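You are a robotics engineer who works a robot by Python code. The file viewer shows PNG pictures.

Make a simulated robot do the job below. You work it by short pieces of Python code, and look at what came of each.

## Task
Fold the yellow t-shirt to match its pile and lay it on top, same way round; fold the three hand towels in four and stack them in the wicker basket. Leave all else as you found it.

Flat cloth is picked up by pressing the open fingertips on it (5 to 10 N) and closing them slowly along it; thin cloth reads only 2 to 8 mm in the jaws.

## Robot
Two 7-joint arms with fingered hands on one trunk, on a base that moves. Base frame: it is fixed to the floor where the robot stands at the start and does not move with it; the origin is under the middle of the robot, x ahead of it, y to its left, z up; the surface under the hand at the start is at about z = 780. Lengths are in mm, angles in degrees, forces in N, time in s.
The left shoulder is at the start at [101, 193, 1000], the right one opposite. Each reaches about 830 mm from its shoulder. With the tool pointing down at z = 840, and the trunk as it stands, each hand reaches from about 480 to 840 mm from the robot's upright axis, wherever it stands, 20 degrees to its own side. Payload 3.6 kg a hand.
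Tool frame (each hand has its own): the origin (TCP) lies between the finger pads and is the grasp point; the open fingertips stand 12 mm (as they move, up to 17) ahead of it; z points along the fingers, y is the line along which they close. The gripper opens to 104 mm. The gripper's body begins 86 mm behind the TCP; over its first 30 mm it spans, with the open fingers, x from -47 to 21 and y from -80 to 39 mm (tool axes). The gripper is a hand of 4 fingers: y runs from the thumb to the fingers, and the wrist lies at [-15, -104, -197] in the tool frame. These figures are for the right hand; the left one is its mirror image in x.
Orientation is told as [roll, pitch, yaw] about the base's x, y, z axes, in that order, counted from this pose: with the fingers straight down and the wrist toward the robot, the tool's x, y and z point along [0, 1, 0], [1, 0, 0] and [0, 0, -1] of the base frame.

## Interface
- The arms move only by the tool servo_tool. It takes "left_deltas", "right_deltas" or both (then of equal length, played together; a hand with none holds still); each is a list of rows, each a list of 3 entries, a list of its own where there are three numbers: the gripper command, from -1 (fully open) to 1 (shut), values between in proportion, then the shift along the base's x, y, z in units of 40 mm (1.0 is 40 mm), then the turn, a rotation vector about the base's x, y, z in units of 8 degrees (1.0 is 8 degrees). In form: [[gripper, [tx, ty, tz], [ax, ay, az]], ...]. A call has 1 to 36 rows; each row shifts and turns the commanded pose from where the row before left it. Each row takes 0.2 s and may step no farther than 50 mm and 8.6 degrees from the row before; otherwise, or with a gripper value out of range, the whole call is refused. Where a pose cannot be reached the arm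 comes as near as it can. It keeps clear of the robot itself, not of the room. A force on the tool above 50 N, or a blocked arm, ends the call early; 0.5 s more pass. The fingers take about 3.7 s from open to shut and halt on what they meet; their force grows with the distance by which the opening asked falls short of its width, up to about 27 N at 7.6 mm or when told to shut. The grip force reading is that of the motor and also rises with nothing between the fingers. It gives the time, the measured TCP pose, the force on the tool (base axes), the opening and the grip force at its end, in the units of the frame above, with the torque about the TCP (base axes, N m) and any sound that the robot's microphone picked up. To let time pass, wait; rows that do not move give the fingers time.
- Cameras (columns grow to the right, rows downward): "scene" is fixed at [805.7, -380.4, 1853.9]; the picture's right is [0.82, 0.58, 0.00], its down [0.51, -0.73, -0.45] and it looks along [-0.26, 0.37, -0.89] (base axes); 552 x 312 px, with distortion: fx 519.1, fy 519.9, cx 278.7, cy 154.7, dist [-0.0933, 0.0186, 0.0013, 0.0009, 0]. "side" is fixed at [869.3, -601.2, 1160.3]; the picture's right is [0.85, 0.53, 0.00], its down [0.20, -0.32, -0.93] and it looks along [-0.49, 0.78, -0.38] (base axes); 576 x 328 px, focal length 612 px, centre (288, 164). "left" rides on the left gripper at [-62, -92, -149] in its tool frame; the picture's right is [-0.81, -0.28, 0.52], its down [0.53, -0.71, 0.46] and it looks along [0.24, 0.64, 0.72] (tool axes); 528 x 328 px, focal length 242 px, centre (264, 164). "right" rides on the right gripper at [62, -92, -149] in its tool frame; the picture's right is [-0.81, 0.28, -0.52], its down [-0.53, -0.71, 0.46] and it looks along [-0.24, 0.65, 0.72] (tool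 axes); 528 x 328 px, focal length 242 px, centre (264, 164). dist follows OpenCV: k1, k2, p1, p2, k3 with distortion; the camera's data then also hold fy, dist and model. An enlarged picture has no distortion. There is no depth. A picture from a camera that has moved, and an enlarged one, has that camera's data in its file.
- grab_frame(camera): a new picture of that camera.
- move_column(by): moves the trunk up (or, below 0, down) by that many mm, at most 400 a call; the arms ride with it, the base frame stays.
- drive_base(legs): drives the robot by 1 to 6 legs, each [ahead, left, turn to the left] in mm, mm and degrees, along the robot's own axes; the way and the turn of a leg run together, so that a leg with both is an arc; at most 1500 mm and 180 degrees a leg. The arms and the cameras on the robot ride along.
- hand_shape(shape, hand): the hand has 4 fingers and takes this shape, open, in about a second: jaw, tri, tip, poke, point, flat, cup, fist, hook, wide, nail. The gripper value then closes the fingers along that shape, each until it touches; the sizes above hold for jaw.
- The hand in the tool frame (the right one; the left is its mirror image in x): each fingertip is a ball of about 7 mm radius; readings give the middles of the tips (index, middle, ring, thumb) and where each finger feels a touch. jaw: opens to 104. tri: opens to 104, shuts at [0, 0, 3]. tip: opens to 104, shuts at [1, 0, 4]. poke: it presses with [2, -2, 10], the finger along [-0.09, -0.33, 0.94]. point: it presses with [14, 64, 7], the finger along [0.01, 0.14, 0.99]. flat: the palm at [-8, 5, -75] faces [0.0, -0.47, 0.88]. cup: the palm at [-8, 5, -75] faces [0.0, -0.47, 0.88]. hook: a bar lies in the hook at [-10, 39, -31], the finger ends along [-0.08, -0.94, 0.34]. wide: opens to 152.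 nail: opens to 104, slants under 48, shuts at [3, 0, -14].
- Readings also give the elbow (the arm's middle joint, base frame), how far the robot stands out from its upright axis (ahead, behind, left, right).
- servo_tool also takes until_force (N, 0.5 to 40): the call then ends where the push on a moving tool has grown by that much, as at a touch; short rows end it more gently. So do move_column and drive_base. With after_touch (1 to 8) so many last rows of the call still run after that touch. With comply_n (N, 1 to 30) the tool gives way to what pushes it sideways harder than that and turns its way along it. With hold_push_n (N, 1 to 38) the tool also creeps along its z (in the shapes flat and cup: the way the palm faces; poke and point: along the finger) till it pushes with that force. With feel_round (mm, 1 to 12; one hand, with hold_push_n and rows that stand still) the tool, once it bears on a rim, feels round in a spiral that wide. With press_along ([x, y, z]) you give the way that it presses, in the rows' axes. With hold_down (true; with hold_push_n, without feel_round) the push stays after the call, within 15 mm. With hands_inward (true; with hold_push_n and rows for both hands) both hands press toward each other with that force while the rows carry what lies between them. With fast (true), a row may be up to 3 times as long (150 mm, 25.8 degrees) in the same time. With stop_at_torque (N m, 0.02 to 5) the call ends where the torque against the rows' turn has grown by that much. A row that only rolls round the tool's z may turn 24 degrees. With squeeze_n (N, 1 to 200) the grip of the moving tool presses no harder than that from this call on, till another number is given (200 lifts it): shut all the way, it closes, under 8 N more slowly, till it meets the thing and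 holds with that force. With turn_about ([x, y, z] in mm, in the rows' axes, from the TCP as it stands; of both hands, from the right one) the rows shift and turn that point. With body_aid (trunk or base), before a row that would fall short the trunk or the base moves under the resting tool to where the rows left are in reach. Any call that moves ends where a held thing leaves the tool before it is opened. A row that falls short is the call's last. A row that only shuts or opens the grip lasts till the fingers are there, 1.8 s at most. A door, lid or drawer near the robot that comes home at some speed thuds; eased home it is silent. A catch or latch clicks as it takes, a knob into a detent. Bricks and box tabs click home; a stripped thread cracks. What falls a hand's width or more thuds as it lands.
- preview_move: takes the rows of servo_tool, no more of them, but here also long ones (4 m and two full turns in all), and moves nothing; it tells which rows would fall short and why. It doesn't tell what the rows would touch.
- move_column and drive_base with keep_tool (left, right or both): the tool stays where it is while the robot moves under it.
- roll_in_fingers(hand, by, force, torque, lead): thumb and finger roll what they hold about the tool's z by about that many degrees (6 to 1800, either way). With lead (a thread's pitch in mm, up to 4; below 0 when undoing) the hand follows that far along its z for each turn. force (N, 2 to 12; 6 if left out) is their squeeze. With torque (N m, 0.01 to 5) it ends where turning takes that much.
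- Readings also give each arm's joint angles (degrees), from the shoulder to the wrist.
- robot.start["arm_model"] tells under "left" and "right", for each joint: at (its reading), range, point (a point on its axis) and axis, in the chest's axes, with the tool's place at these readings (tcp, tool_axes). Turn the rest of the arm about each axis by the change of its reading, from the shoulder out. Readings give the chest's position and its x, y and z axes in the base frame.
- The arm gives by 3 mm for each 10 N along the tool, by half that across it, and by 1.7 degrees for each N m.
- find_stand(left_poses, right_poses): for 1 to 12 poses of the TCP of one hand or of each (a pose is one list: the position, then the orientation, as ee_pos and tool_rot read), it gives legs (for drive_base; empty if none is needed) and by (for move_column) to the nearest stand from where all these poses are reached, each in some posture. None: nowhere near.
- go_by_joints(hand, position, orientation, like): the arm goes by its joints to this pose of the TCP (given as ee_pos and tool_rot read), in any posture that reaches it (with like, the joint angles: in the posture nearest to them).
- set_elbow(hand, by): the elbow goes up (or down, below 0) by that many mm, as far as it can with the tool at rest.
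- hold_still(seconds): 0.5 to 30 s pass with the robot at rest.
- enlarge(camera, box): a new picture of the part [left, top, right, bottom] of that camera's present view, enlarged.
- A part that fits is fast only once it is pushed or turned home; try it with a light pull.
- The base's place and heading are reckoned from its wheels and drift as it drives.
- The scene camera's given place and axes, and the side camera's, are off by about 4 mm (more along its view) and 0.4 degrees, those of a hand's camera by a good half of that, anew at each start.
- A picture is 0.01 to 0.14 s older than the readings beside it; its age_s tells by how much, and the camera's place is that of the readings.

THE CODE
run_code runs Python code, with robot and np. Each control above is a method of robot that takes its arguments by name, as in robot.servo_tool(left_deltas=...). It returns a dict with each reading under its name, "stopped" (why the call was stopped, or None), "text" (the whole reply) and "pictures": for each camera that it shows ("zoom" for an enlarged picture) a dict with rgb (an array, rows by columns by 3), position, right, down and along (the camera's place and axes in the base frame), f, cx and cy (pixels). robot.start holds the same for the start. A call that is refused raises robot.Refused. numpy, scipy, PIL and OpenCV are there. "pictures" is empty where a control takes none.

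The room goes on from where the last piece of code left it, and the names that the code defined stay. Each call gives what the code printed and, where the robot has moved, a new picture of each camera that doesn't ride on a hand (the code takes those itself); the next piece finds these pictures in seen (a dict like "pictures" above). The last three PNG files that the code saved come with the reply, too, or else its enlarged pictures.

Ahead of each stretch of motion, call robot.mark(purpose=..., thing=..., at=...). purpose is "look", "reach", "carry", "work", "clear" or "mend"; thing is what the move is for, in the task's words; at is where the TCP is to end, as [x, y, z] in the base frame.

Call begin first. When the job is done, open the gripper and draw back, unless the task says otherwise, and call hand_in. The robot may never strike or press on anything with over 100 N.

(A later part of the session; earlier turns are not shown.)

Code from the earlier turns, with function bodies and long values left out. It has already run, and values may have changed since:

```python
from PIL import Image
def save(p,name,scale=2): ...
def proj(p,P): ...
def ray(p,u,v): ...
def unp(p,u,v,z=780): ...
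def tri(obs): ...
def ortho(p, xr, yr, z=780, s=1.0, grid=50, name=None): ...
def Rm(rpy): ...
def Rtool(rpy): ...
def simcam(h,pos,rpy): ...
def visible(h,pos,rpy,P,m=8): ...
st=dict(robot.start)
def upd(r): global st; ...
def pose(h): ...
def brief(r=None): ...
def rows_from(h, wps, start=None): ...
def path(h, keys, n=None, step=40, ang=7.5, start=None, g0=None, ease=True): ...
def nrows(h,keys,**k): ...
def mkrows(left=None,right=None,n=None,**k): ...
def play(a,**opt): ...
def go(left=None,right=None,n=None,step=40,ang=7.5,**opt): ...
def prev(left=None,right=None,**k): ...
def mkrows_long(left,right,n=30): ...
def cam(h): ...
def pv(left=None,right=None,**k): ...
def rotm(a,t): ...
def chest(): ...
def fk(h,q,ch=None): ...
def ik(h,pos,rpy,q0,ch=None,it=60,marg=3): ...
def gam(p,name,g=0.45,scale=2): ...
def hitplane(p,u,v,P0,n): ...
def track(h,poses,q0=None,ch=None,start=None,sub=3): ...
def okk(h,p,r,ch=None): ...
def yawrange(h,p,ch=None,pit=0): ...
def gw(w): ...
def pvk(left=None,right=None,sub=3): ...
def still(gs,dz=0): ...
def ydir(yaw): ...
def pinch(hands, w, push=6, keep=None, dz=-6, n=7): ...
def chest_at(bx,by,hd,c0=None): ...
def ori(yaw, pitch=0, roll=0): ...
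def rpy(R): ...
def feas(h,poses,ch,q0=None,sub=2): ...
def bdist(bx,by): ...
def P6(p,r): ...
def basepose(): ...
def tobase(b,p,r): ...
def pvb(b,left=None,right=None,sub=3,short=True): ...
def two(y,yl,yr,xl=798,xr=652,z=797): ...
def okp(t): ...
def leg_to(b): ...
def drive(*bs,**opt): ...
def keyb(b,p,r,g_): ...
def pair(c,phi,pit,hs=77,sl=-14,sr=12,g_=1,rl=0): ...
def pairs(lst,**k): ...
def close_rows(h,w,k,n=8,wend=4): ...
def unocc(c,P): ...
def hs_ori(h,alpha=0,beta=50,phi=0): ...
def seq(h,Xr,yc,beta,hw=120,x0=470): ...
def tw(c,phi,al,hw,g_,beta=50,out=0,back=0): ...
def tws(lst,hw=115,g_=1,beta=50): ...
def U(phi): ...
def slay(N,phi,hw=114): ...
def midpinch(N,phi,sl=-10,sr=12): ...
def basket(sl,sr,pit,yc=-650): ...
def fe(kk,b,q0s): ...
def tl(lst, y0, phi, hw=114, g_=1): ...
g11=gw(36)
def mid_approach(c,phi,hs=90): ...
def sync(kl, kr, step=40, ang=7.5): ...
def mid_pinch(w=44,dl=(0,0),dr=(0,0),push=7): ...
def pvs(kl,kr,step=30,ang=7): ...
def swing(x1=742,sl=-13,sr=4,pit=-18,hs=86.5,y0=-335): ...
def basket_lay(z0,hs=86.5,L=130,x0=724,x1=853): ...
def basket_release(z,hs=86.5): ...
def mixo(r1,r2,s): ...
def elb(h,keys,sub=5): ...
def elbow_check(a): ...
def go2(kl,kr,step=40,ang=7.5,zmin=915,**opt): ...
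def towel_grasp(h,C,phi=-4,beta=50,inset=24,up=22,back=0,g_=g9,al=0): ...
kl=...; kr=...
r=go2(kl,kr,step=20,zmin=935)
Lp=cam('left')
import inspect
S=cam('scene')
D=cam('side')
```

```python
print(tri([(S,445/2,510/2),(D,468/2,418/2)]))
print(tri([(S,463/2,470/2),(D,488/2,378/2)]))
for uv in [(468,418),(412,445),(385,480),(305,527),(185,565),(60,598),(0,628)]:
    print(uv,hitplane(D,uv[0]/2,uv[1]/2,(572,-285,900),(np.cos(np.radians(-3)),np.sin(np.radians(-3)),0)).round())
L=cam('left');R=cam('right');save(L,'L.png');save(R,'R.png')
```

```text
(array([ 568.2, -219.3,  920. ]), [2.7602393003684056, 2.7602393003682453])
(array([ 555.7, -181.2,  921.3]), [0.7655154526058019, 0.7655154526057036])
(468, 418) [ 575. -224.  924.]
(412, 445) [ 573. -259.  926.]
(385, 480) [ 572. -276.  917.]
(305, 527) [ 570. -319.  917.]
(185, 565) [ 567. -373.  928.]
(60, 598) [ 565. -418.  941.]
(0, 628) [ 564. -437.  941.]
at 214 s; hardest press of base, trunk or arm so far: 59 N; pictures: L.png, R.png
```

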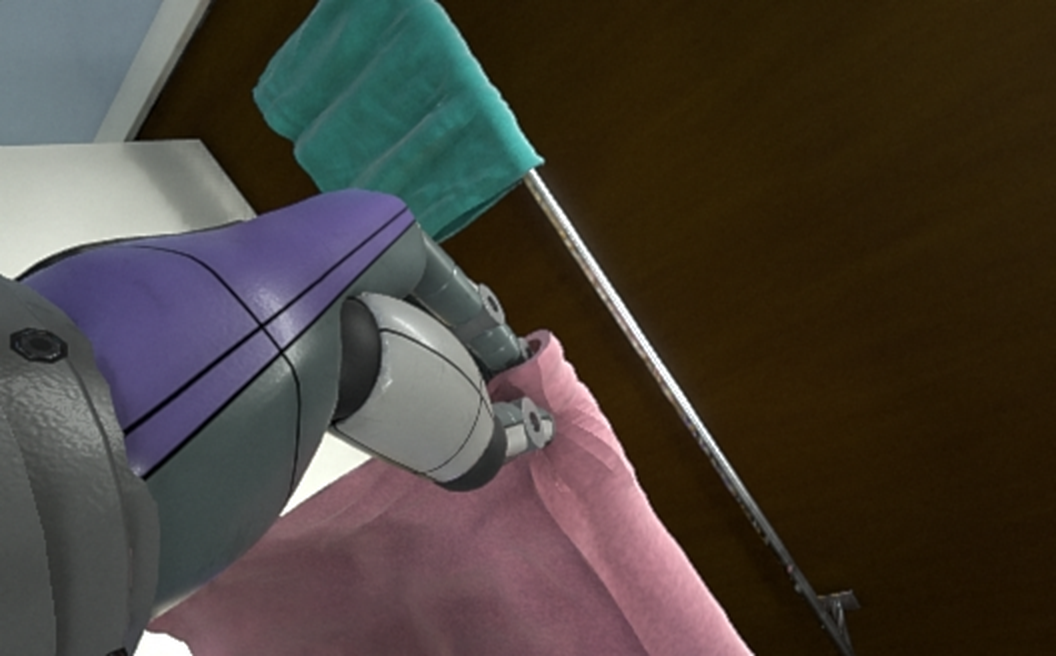

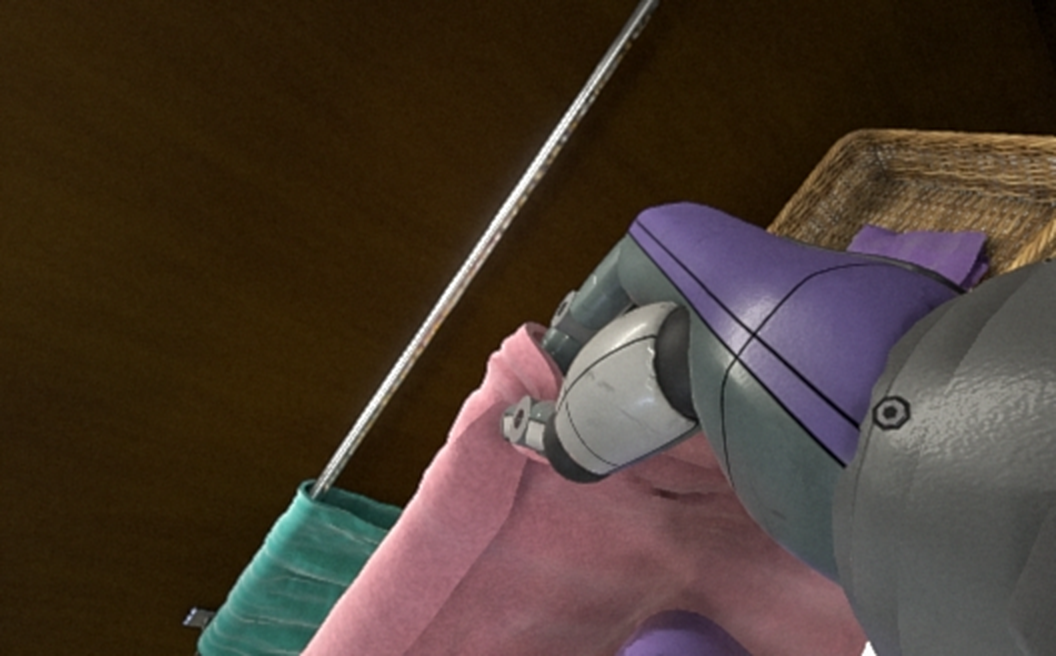

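```python
robot.mark(purpose='work',thing='pink hand towel',at=[828,-290,950])
r=go2(*tl([(574,1260,18),(570,1178,25),(603,1160,27),(720,1052,36),(828,950,45)],-283,-2,hw=118),step=22,zmin=935)
S=cam('scene');D=cam('side');L=cam('left');R=cam('right')
ortho(S,(450,950),(-550,-50),z=783,s=1.6,name='o.png');save(L,'L.png');save(R,'R.png')
```

```text
24 rows; every row is in reach ; lowest elbow, q5 margin {'left': (987, array([494., 117., 987.]), 70), 'right': (970, array([ 496., -692.,  970.]), 42)}
t 219.1 stopped None
  left [832.0, -172.7, 950.2] [-56.9, 32.9, 47.9] F [0.4, -0.5, -0.4] w 1.1 gf 26.9 el [495.0, 117.0, 987.0] q [119.5, 58.9, -63.2, 107.4, 67.0, -70.8, 135.7]
  right [824.1, -408.6, 949.8] [56.8, 32.8, -52.4] F [-1.5, 0.4, -0.3] w 0.0 gf 26.7 el [495.0, -694.0, 979.0] q [120.3, 37.2, -63.9, 101.6, -121.1, 76.2, -38.5]
at 219 s; hardest press of base, trunk or arm so far: 59 N; pictures: scene, side, o.png, L.png, R.png
```

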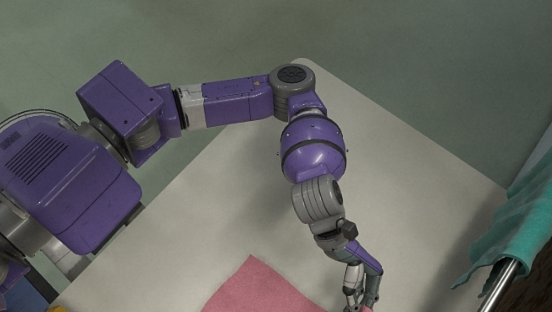

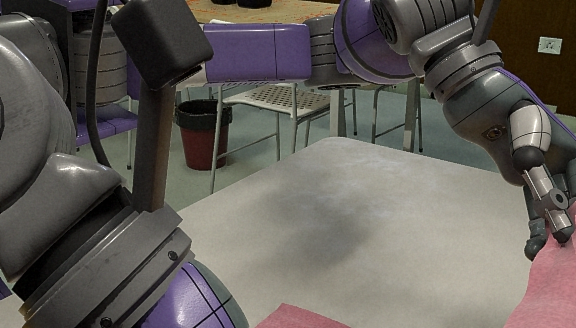

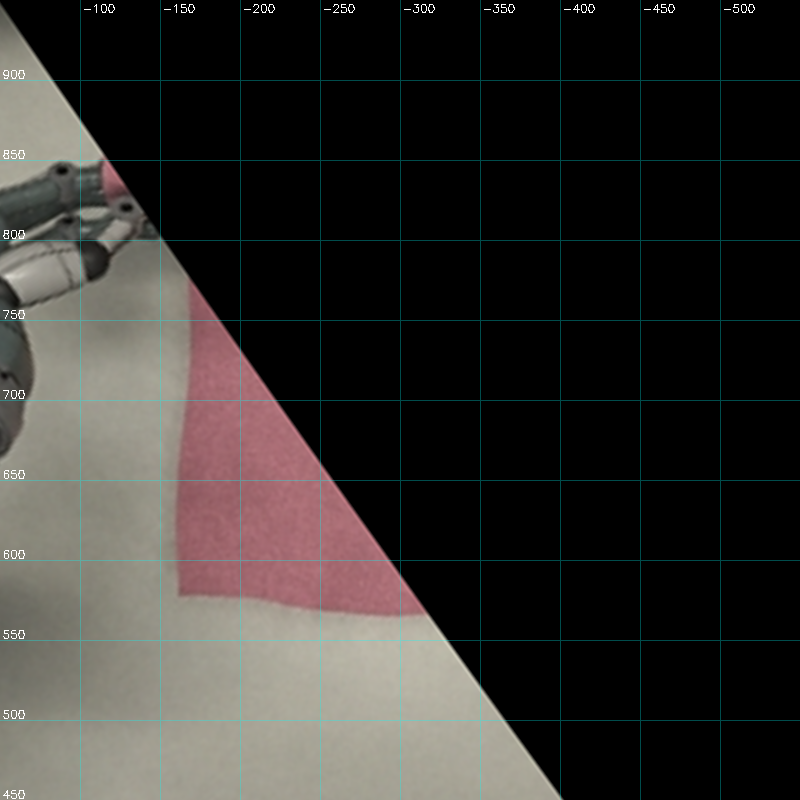

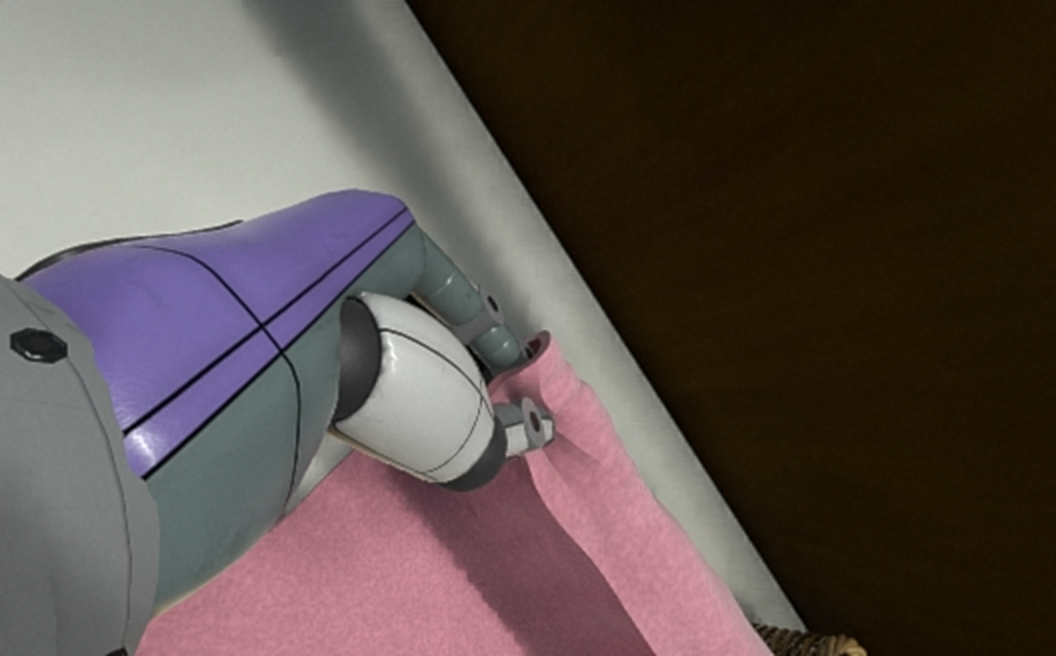

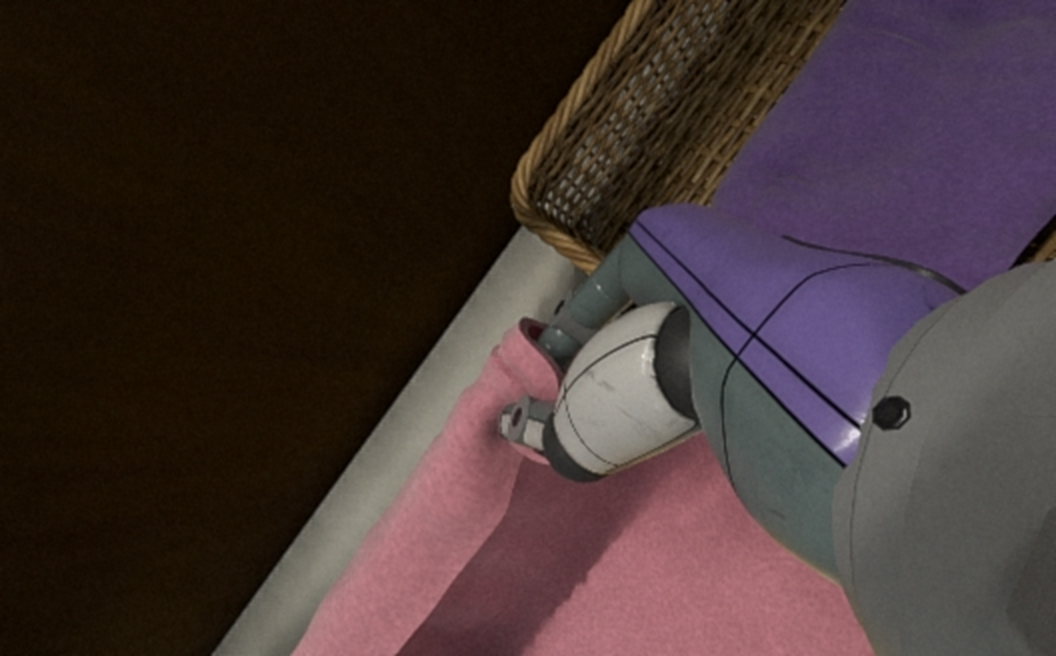

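```python
robot.mark(purpose='work',thing='pink hand towel',at=[625,-295,842])
r=go2(*tl([(762,948,50),(700,920,60),(648,872,72),(625,844,78)],-294,-2,hw=118),step=22,zmin=935)
S=cam('scene');D=cam('side');L=cam('left');R=cam('right')
a=ortho(S,(480,880),(-520,-100),z=783,s=1.4);b=ortho(L,(480,880),(-520,-100),z=783,s=1.4);c=ortho(R,(480,880),(-520,-100),z=783,s=1.4)
Image.fromarray(np.hstack([a,b,c])).save('o.png');save(L,'L.png');save(R,'R.png')
```

```text
12 rows; every row is in reach ; lowest elbow, q5 margin {'left': (984, array([437., 157., 984.]), 74), 'right': (955, array([ 442., -743.,  955.]), 45)}
t 222.1 stopped None
  left [628.5, -175.9, 844.2] [-18.7, 48.2, 74.3] F [0.8, -0.7, 0.6] w 1.1 gf 27.1 el [436.0, 158.0, 985.0] q [114.9, 72.1, -65.9, 134.0, 89.6, -84.4, 154.1]
  right [620.4, -411.9, 844.0] [18.5, 48.7, -78.0] F [-1.1, 0.4, -0.4] w 0.0 gf 26.8 el [442.0, -743.0, 950.0] q [111.3, 49.7, -61.8, 128.7, -96.2, 92.3, -19.8]
at 222 s; hardest press of base, trunk or arm so far: 59 N; pictures: scene, side, o.png, L.png, R.png
```

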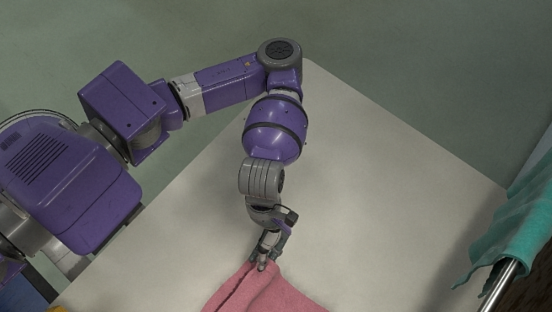

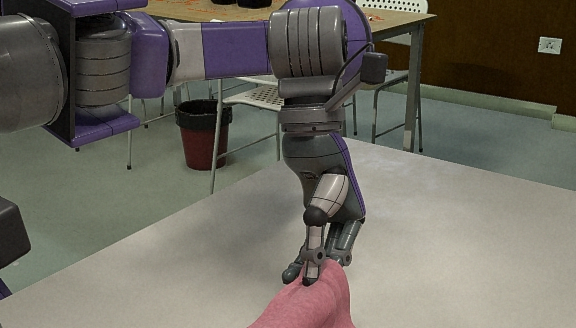

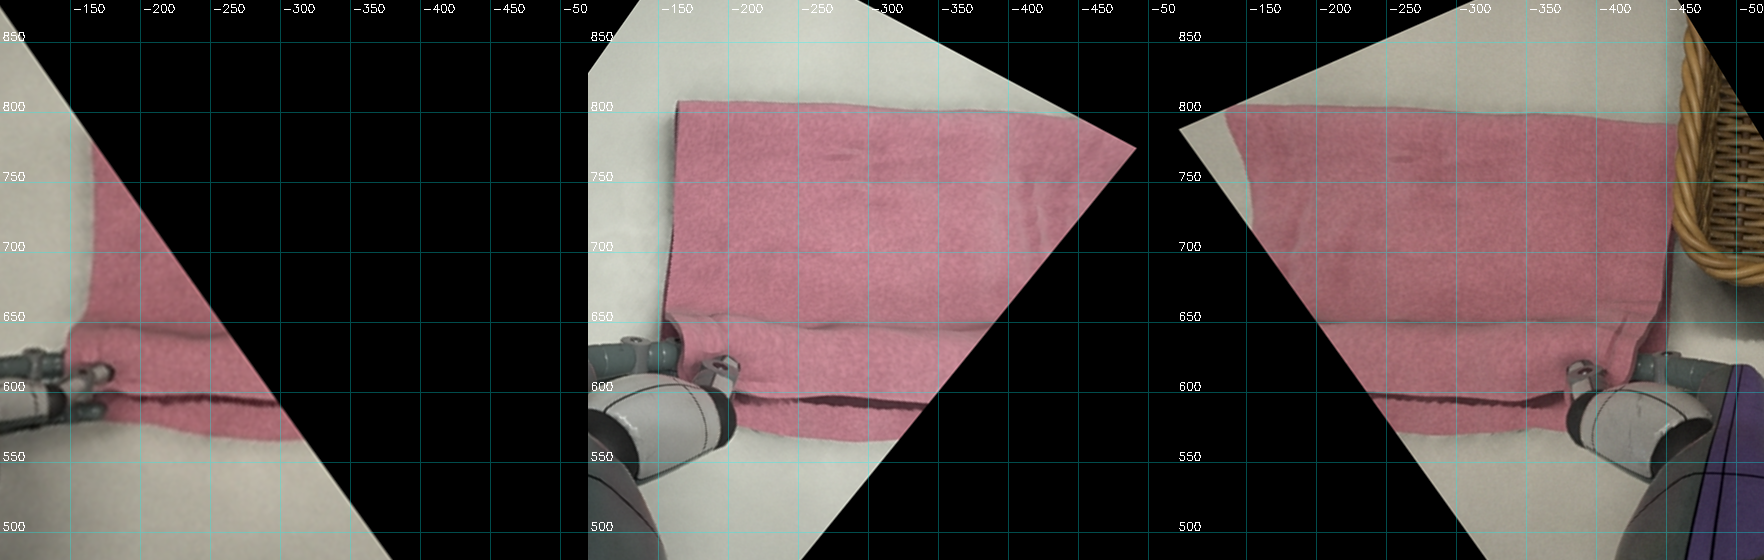

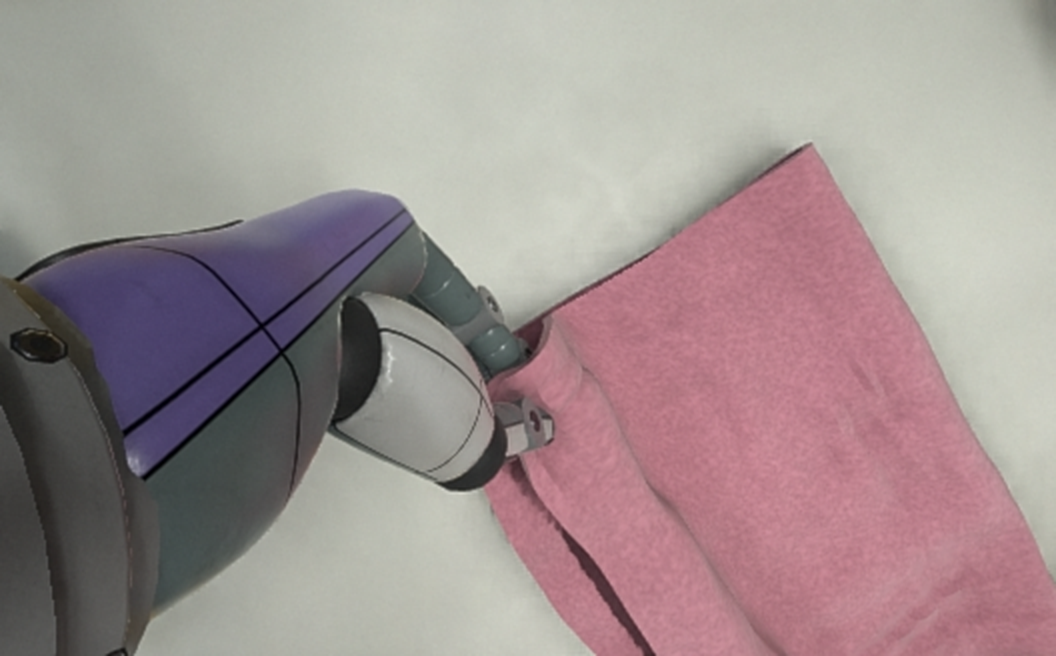

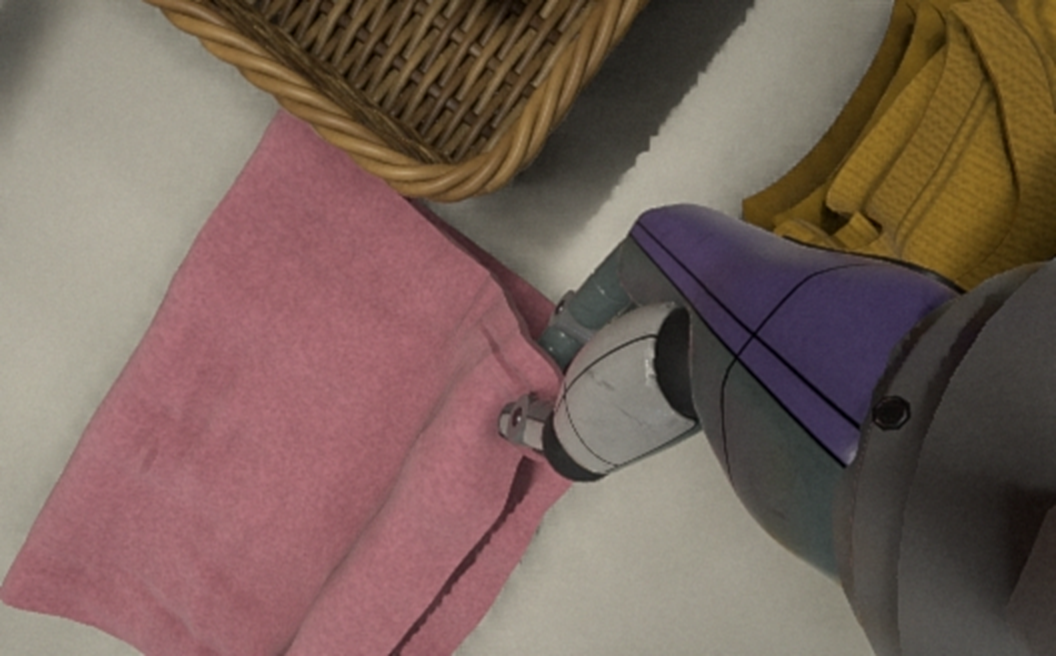

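```python
robot.mark(purpose='work',thing='pink hand towel',at=[602,-303,813])
r=go2(*tws([((609,-300,823),-2,83),((602,-303,813),-2,85)],hw=118),step=14,zmin=925)
S=cam('scene');L=cam('left');R=cam('right')
a=ortho(S,(480,880),(-520,-100),z=783,s=1.4);b=ortho(L,(480,880),(-520,-100),z=783,s=1.4);c=ortho(R,(480,880),(-520,-100),z=783,s=1.4)
Image.fromarray(np.hstack([a,b,c])).save('o.png');save(L,'L.png');save(R,'R.png')
```

```text
3 rows; every row is in reach ; lowest elbow, q5 margin {'left': (975, array([443., 153., 975.]), 72), 'right': (940, array([ 430., -749.,  940.]), 69)}
t 223.2 stopped None
  left [606.8, -185.4, 812.7] [-8.0, 49.9, 81.8] F [1.2, -0.3, 0.9] w 1.1 gf 27.0 el [443.0, 153.0, 974.0] q [111.6, 70.5, -68.0, 133.7, 91.4, -84.4, 155.3]
  right [597.3, -421.4, 812.8] [7.4, 49.7, -86.3] F [-1.2, 0.6, -0.6] w 0.0 gf 27.3 el [430.0, -750.0, 943.0] q [108.8, 52.2, -64.2, 128.6, -92.6, 91.5, -20.8]
at 223 s; hardest press of base, trunk or arm so far: 59 N; pictures: scene, side, o.png, L.png, R.png
```

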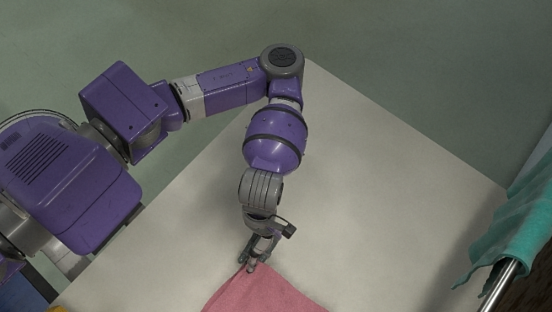

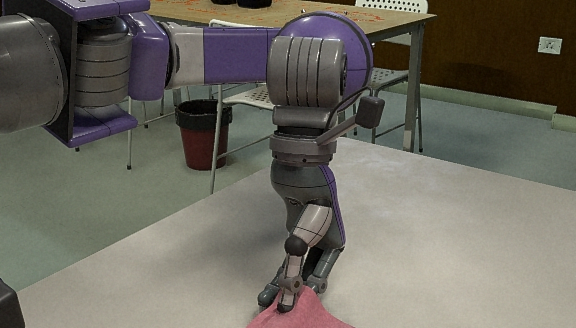

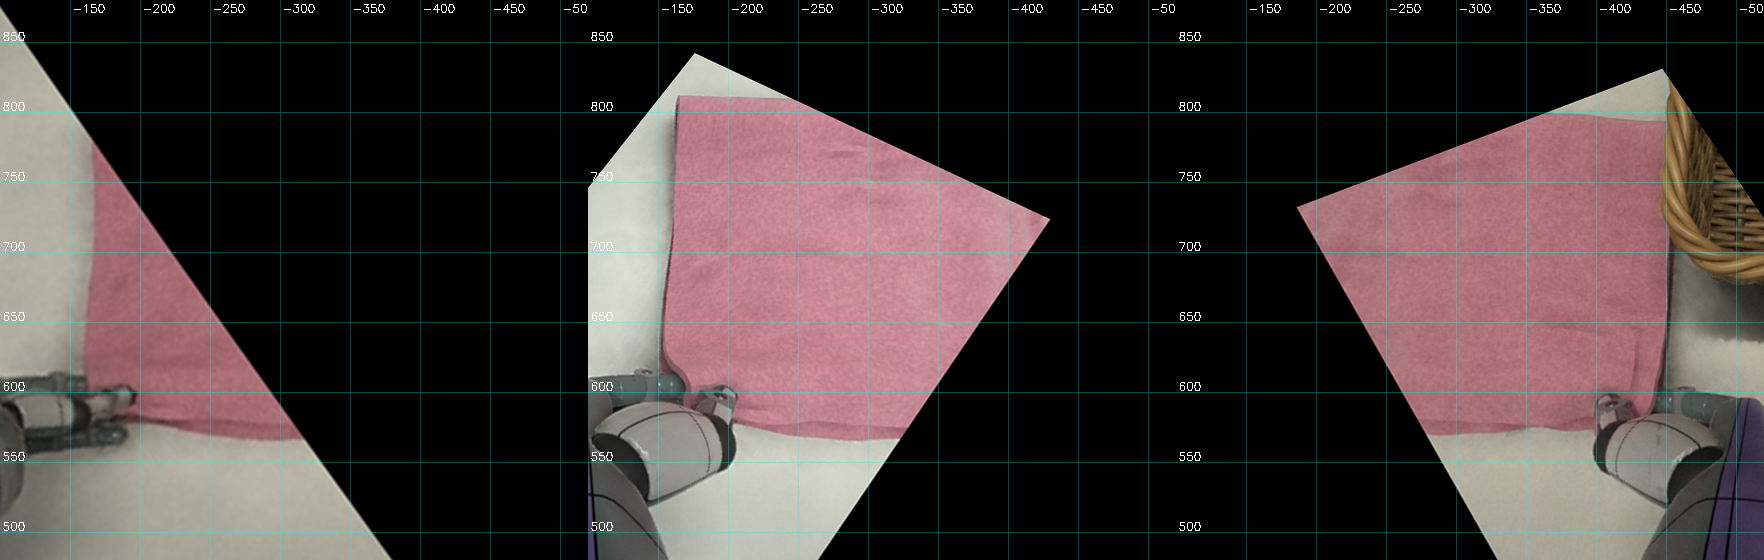

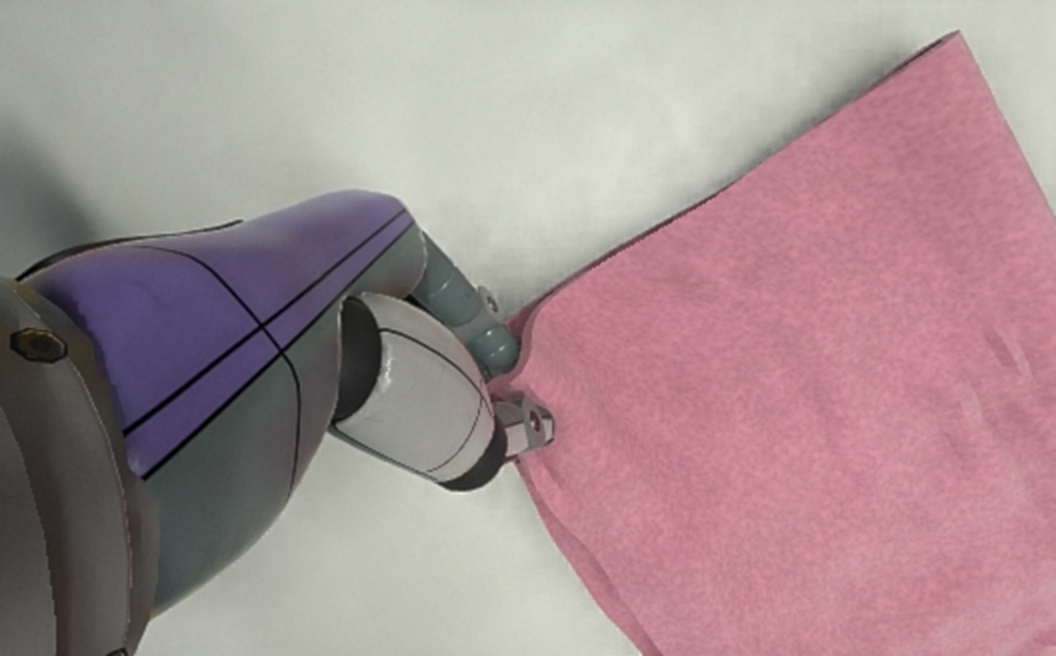

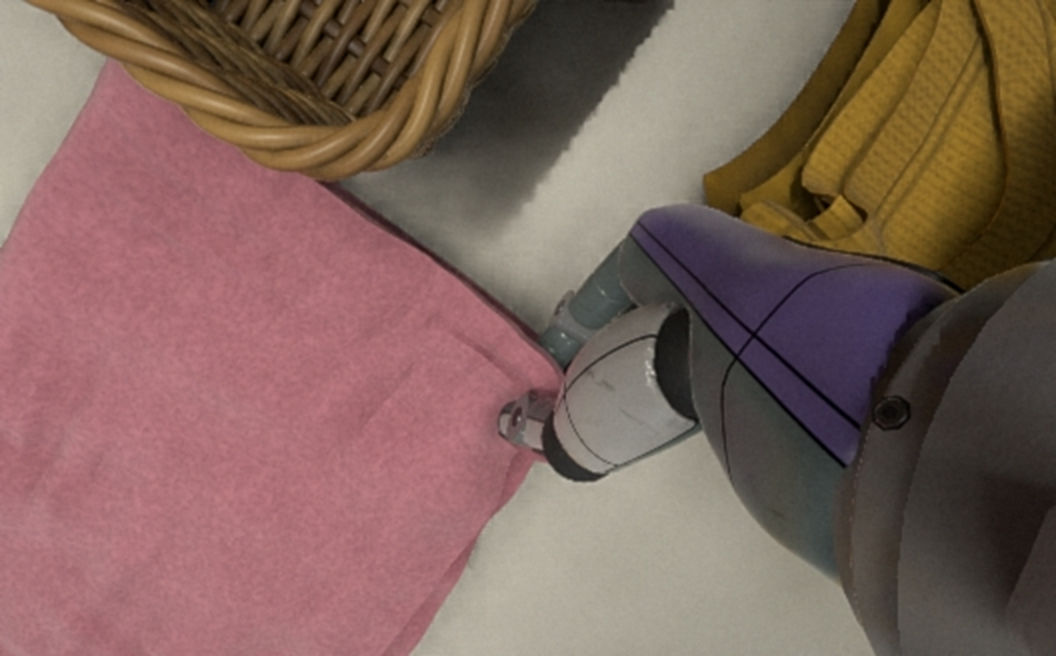

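```python
robot.mark(purpose='clear',thing='pink hand towel',at=[606,-303,890])
kl,kr=tws([((602,-303,818),-2,85,114)],g_=gw(22))
go(left=kl,right=kr,n=5)
kl,kr=tws([((602,-303,826),-2,85,134),((604,-303,840),-2,85,150),((608,-303,866),-2,85,166),((612,-303,892),-2,85,166)],g_=gw(24))
kr=[(np.array(p)+[d,0,0],r_,g_) for (p,r_,g_),d in zip(kr,(4,10,10,6))]
r=go2(kl,kr,step=16,zmin=925)
S=cam('scene');L=cam('left');R=cam('right')
a=ortho(S,(480,880),(-520,-100),z=785,s=1.4);b=ortho(L,(480,880),(-520,-100),z=785,s=1.4);c=ortho(R,(480,880),(-520,-100),z=785,s=1.4)
Image.fromarray(np.hstack([a,b,c])).save('o.png');save(L,'L.png');save(R,'R.png')
```

```text
t 224.8 stopped None
  left [605.8, -188.7, 818.4] [-6.9, 49.8, 82.6] F [1.0, -0.3, 0.7] w 21.9 gf 0.1 el [448.0, 150.0, 975.0] q [112.4, 69.4, -67.5, 133.4, 92.7, -85.8, 156.1]
  right [598.3, -416.1, 818.3] [8.1, 49.9, -85.8] F [-1.2, 0.3, -0.4] w 23.3 gf 0.0 el [434.0, -747.0, 944.0] q [109.4, 51.2, -63.9, 128.6, -92.5, 91.9, -19.9]
7 rows; every row is in reach ; lowest elbow, q5 margin {'left': (979, array([436., 158., 979.]), 59), 'right': (948, array([ 425., -755.,  948.]), 73)}
t 226.7 stopped None
  left [616.8, -137.4, 892.2] [-8.3, 49.6, 81.5] F [0.9, -0.2, 0.7] w 24.8 gf 0.1 el [422.0, 165.0, 998.0] q [118.8, 75.0, -59.3, 127.1, 104.3, -95.1, 146.9]
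  right [612.2, -469.8, 892.1] [7.5, 49.7, -86.4] F [-1.3, 0.3, -0.6] w 25.6 gf 0.0 el [419.0, -763.0, 978.0] q [116.7, 55.8, -56.7, 121.3, -80.7, 100.1, -28.4]
at 227 s; hardest press of base, trunk or arm so far: 59 N; pictures: scene, side, o.png, L.png, R.png
```

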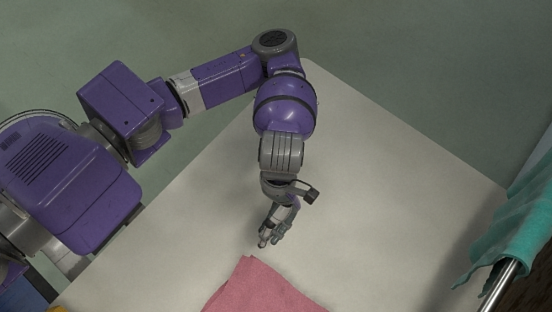

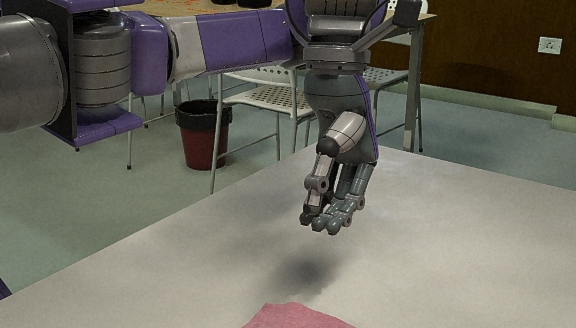

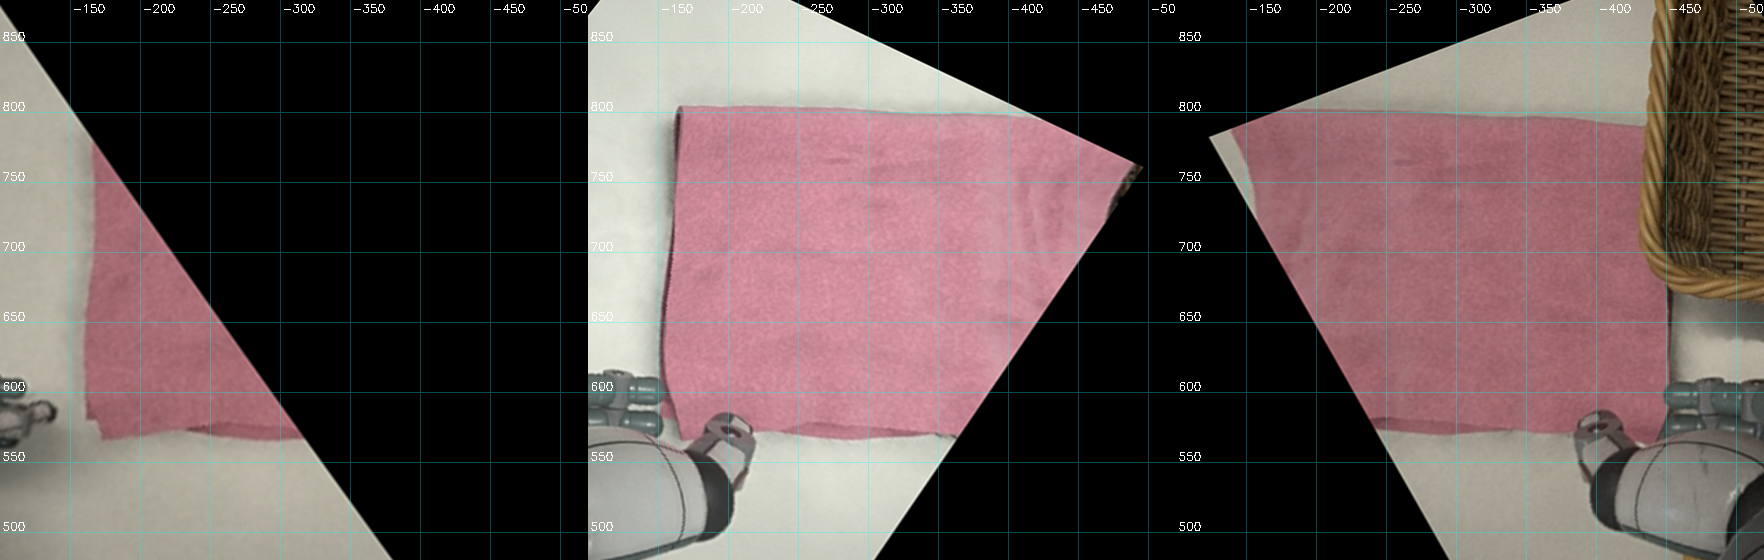

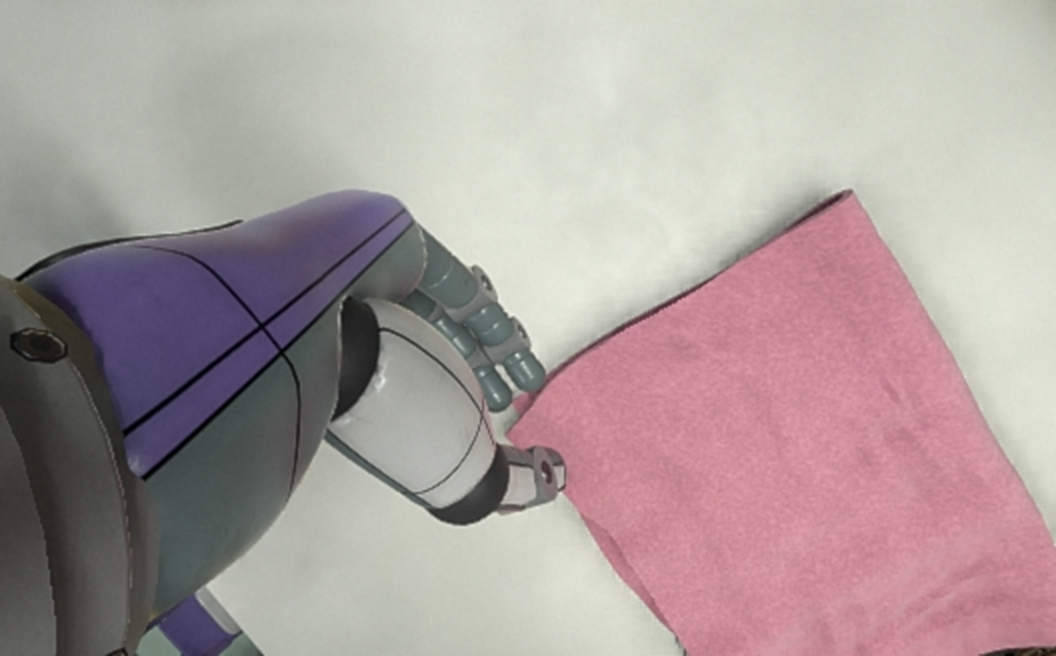

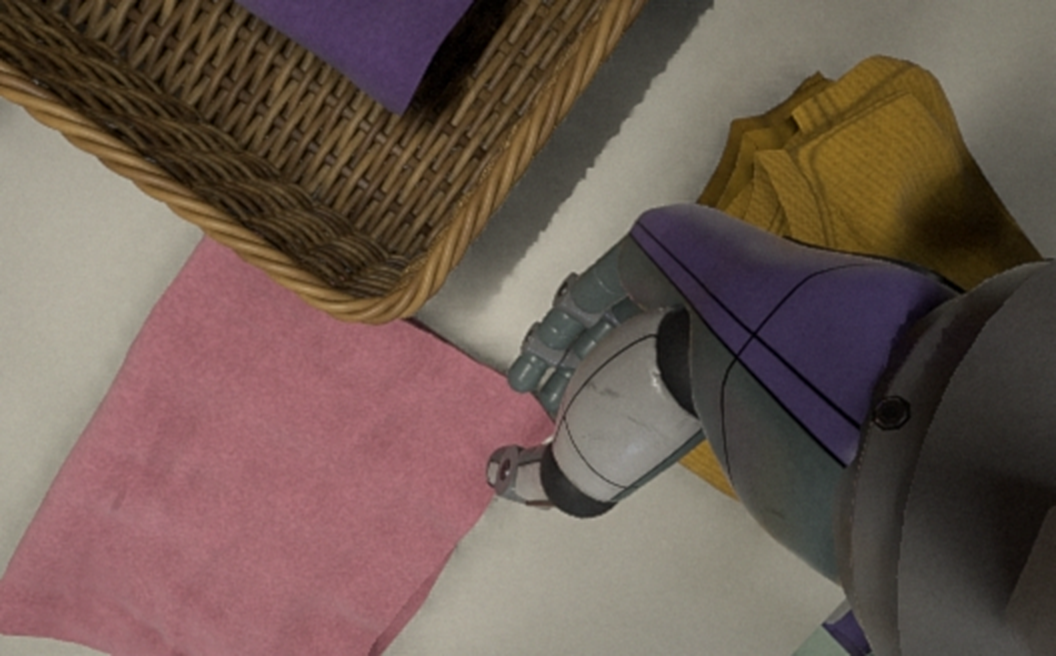

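```python
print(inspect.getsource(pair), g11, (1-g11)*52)
robot.mark(purpose='reach',thing='pink hand towel',at=[689,-307,805])
kl,kr=mid_approach((689,-307),-92,hs=83)
print(kl,kr)
r=go2(kl,kr,ang=8)
S=cam('scene');L=cam('left');R=cam('right')
b=ortho(L,(480,880),(-520,-100),z=785,s=1.4);c=ortho(R,(480,880),(-520,-100),z=785,s=1.4)
Image.fromarray(np.hstack([b,c])).save('o.png');save(L,'L.png');save(R,'R.png')
```

```text
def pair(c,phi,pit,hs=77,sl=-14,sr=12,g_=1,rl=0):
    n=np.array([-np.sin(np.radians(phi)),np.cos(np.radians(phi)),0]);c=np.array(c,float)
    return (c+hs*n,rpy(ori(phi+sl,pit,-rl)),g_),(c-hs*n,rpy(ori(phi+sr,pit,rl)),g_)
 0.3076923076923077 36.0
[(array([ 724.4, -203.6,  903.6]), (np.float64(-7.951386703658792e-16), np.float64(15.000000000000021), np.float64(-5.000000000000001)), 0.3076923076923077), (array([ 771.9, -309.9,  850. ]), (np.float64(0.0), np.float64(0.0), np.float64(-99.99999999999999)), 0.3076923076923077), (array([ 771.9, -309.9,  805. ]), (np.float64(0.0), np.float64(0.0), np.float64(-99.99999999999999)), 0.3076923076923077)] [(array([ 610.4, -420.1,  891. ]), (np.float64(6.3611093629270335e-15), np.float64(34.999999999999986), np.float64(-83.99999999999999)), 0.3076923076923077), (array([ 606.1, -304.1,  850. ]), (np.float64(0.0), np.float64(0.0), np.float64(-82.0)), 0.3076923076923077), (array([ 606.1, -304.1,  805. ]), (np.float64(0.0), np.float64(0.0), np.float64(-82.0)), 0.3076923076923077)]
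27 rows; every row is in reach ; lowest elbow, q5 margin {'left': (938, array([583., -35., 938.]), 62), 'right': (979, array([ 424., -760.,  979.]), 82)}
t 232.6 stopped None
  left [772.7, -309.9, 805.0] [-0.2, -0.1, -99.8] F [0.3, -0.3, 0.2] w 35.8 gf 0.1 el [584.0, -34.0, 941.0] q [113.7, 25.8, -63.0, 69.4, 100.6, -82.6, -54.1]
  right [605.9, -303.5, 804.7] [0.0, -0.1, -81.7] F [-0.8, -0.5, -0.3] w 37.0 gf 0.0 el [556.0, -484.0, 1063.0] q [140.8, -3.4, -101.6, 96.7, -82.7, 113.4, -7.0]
at 233 s; hardest press of base, trunk or arm so far: 59 N; pictures: scene, side, o.png, L.png, R.png
```

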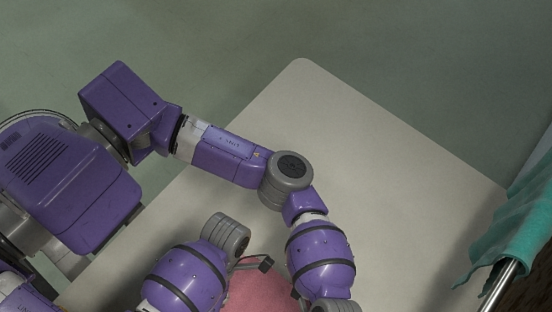

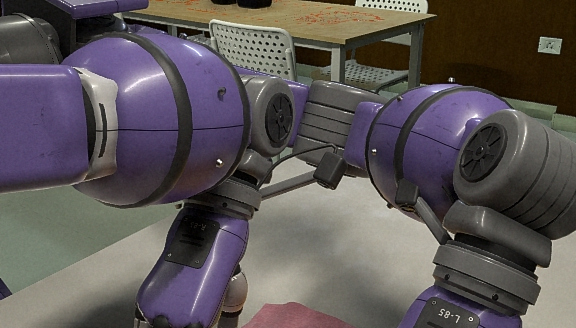

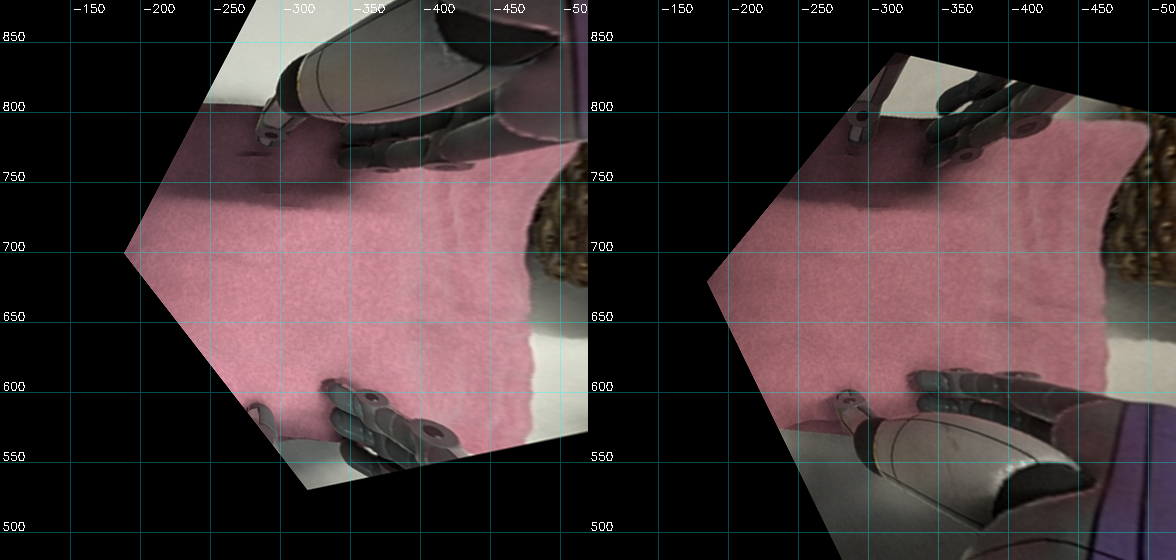

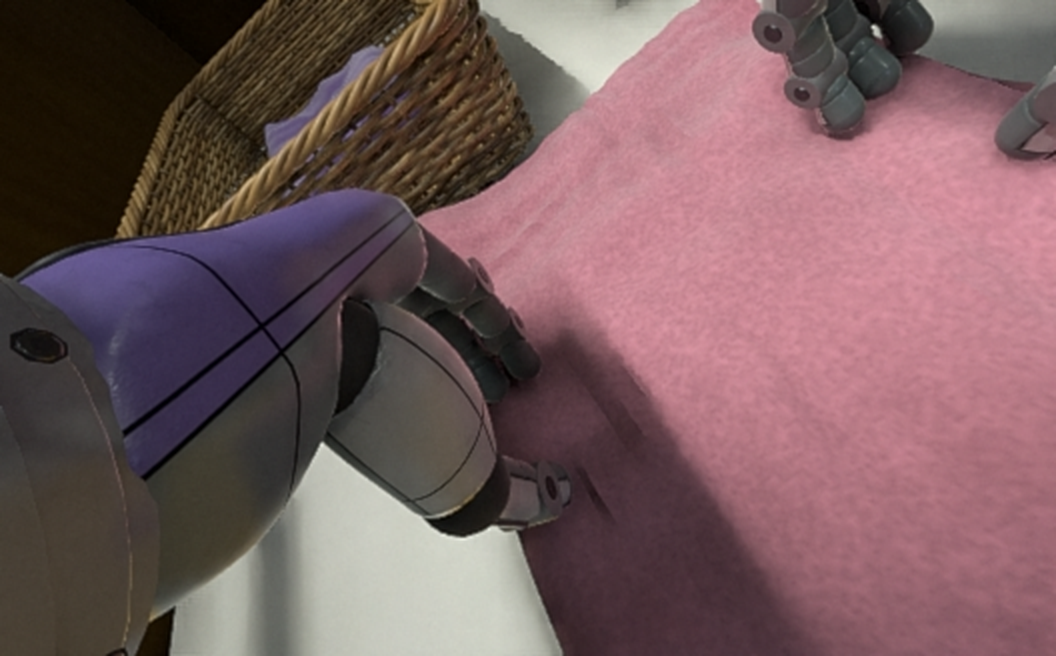

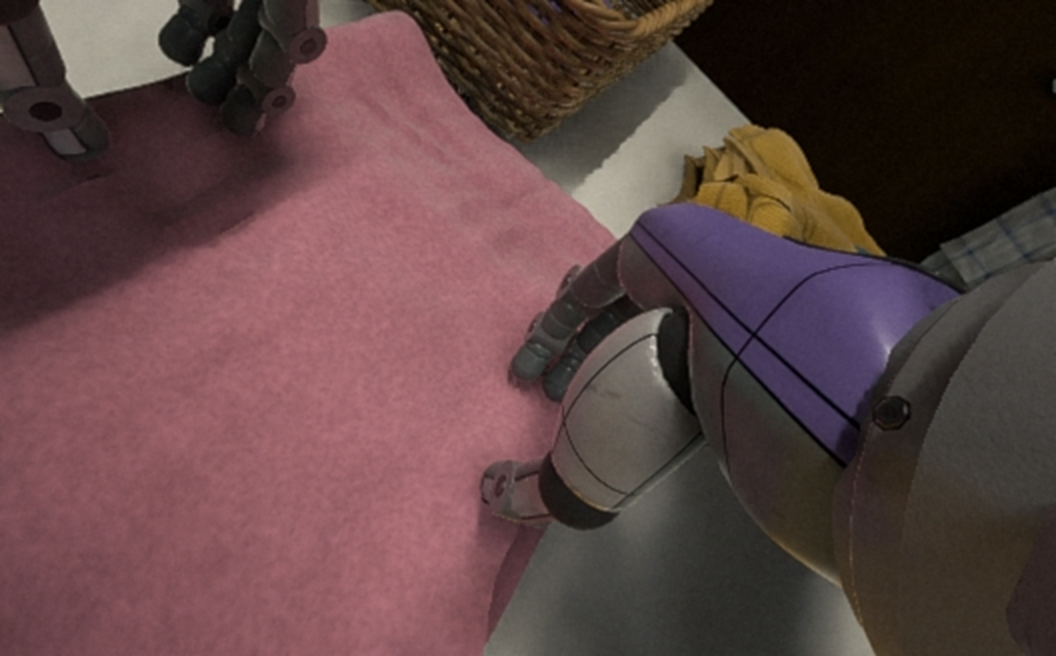

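```python
robot.mark(purpose='reach',thing='pink hand towel',at=[690,-308,797])
def mid_pinch2(w=58,dl=(0,0),dr=(0,0),push=7,n0=4):
    a={}
    for h,d in(('left',dl),('right',dr)):
        a[h+'_deltas']=[[gw(w),[d[0]/40/n0,d[1]/40/n0,-2/40/n0],[0,0,0]]]*n0
    play(a)
    a={}
    for h in('left','right'):
        a[h+'_deltas']=[[gw(w),[0,0,-1/40],[0,0,0]]]*2+still([gw(w)]*4)+still(list(np.linspace(gw(w),gw(4),11)[1:])+[1,1,1])
    play(a,hold_push_n=push);brief();print(st['left_fingertips'],st['right_fingertips'])
mid_pinch2(58,dl=(-2,-2),dr=(5,-1))
L=cam('left');R=cam('right');save(L,'L.png');save(R,'R.png')
```

```text
t 240.4 stopped None
  left [769.3, -312.5, 796.5] [-0.1, -0.3, -99.9] F [-3.6, 0.2, 8.2] w 9.5 gf 26.5 el [582.0, -34.0, 935.0] q [112.5, 25.8, -62.9, 70.3, 100.0, -81.7, -54.1]
  right [612.1, -304.4, 796.1] [0.4, -0.2, -81.8] F [3.9, -0.1, 9.1] w 10.2 gf 27.0 el [557.0, -484.0, 1058.0] q [139.9, -3.5, -102.6, 95.6, -84.3, 112.7, -7.8]
[[-4.3, 13.5, 3.2], [11.1, 13.1, 2.6], [27.2, 9.4, 0.9], [-0.7, -7.3, 0.4]] [[6.2, 12.8, 3.6], [-12.0, 12.7, 3.1], [-28.3, 9.5, -0.1], [0.5, -6.8, 0.9]]
at 241 s; hardest press of base, trunk or arm so far: 59 N; pictures: scene, side, L.png, R.png
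```

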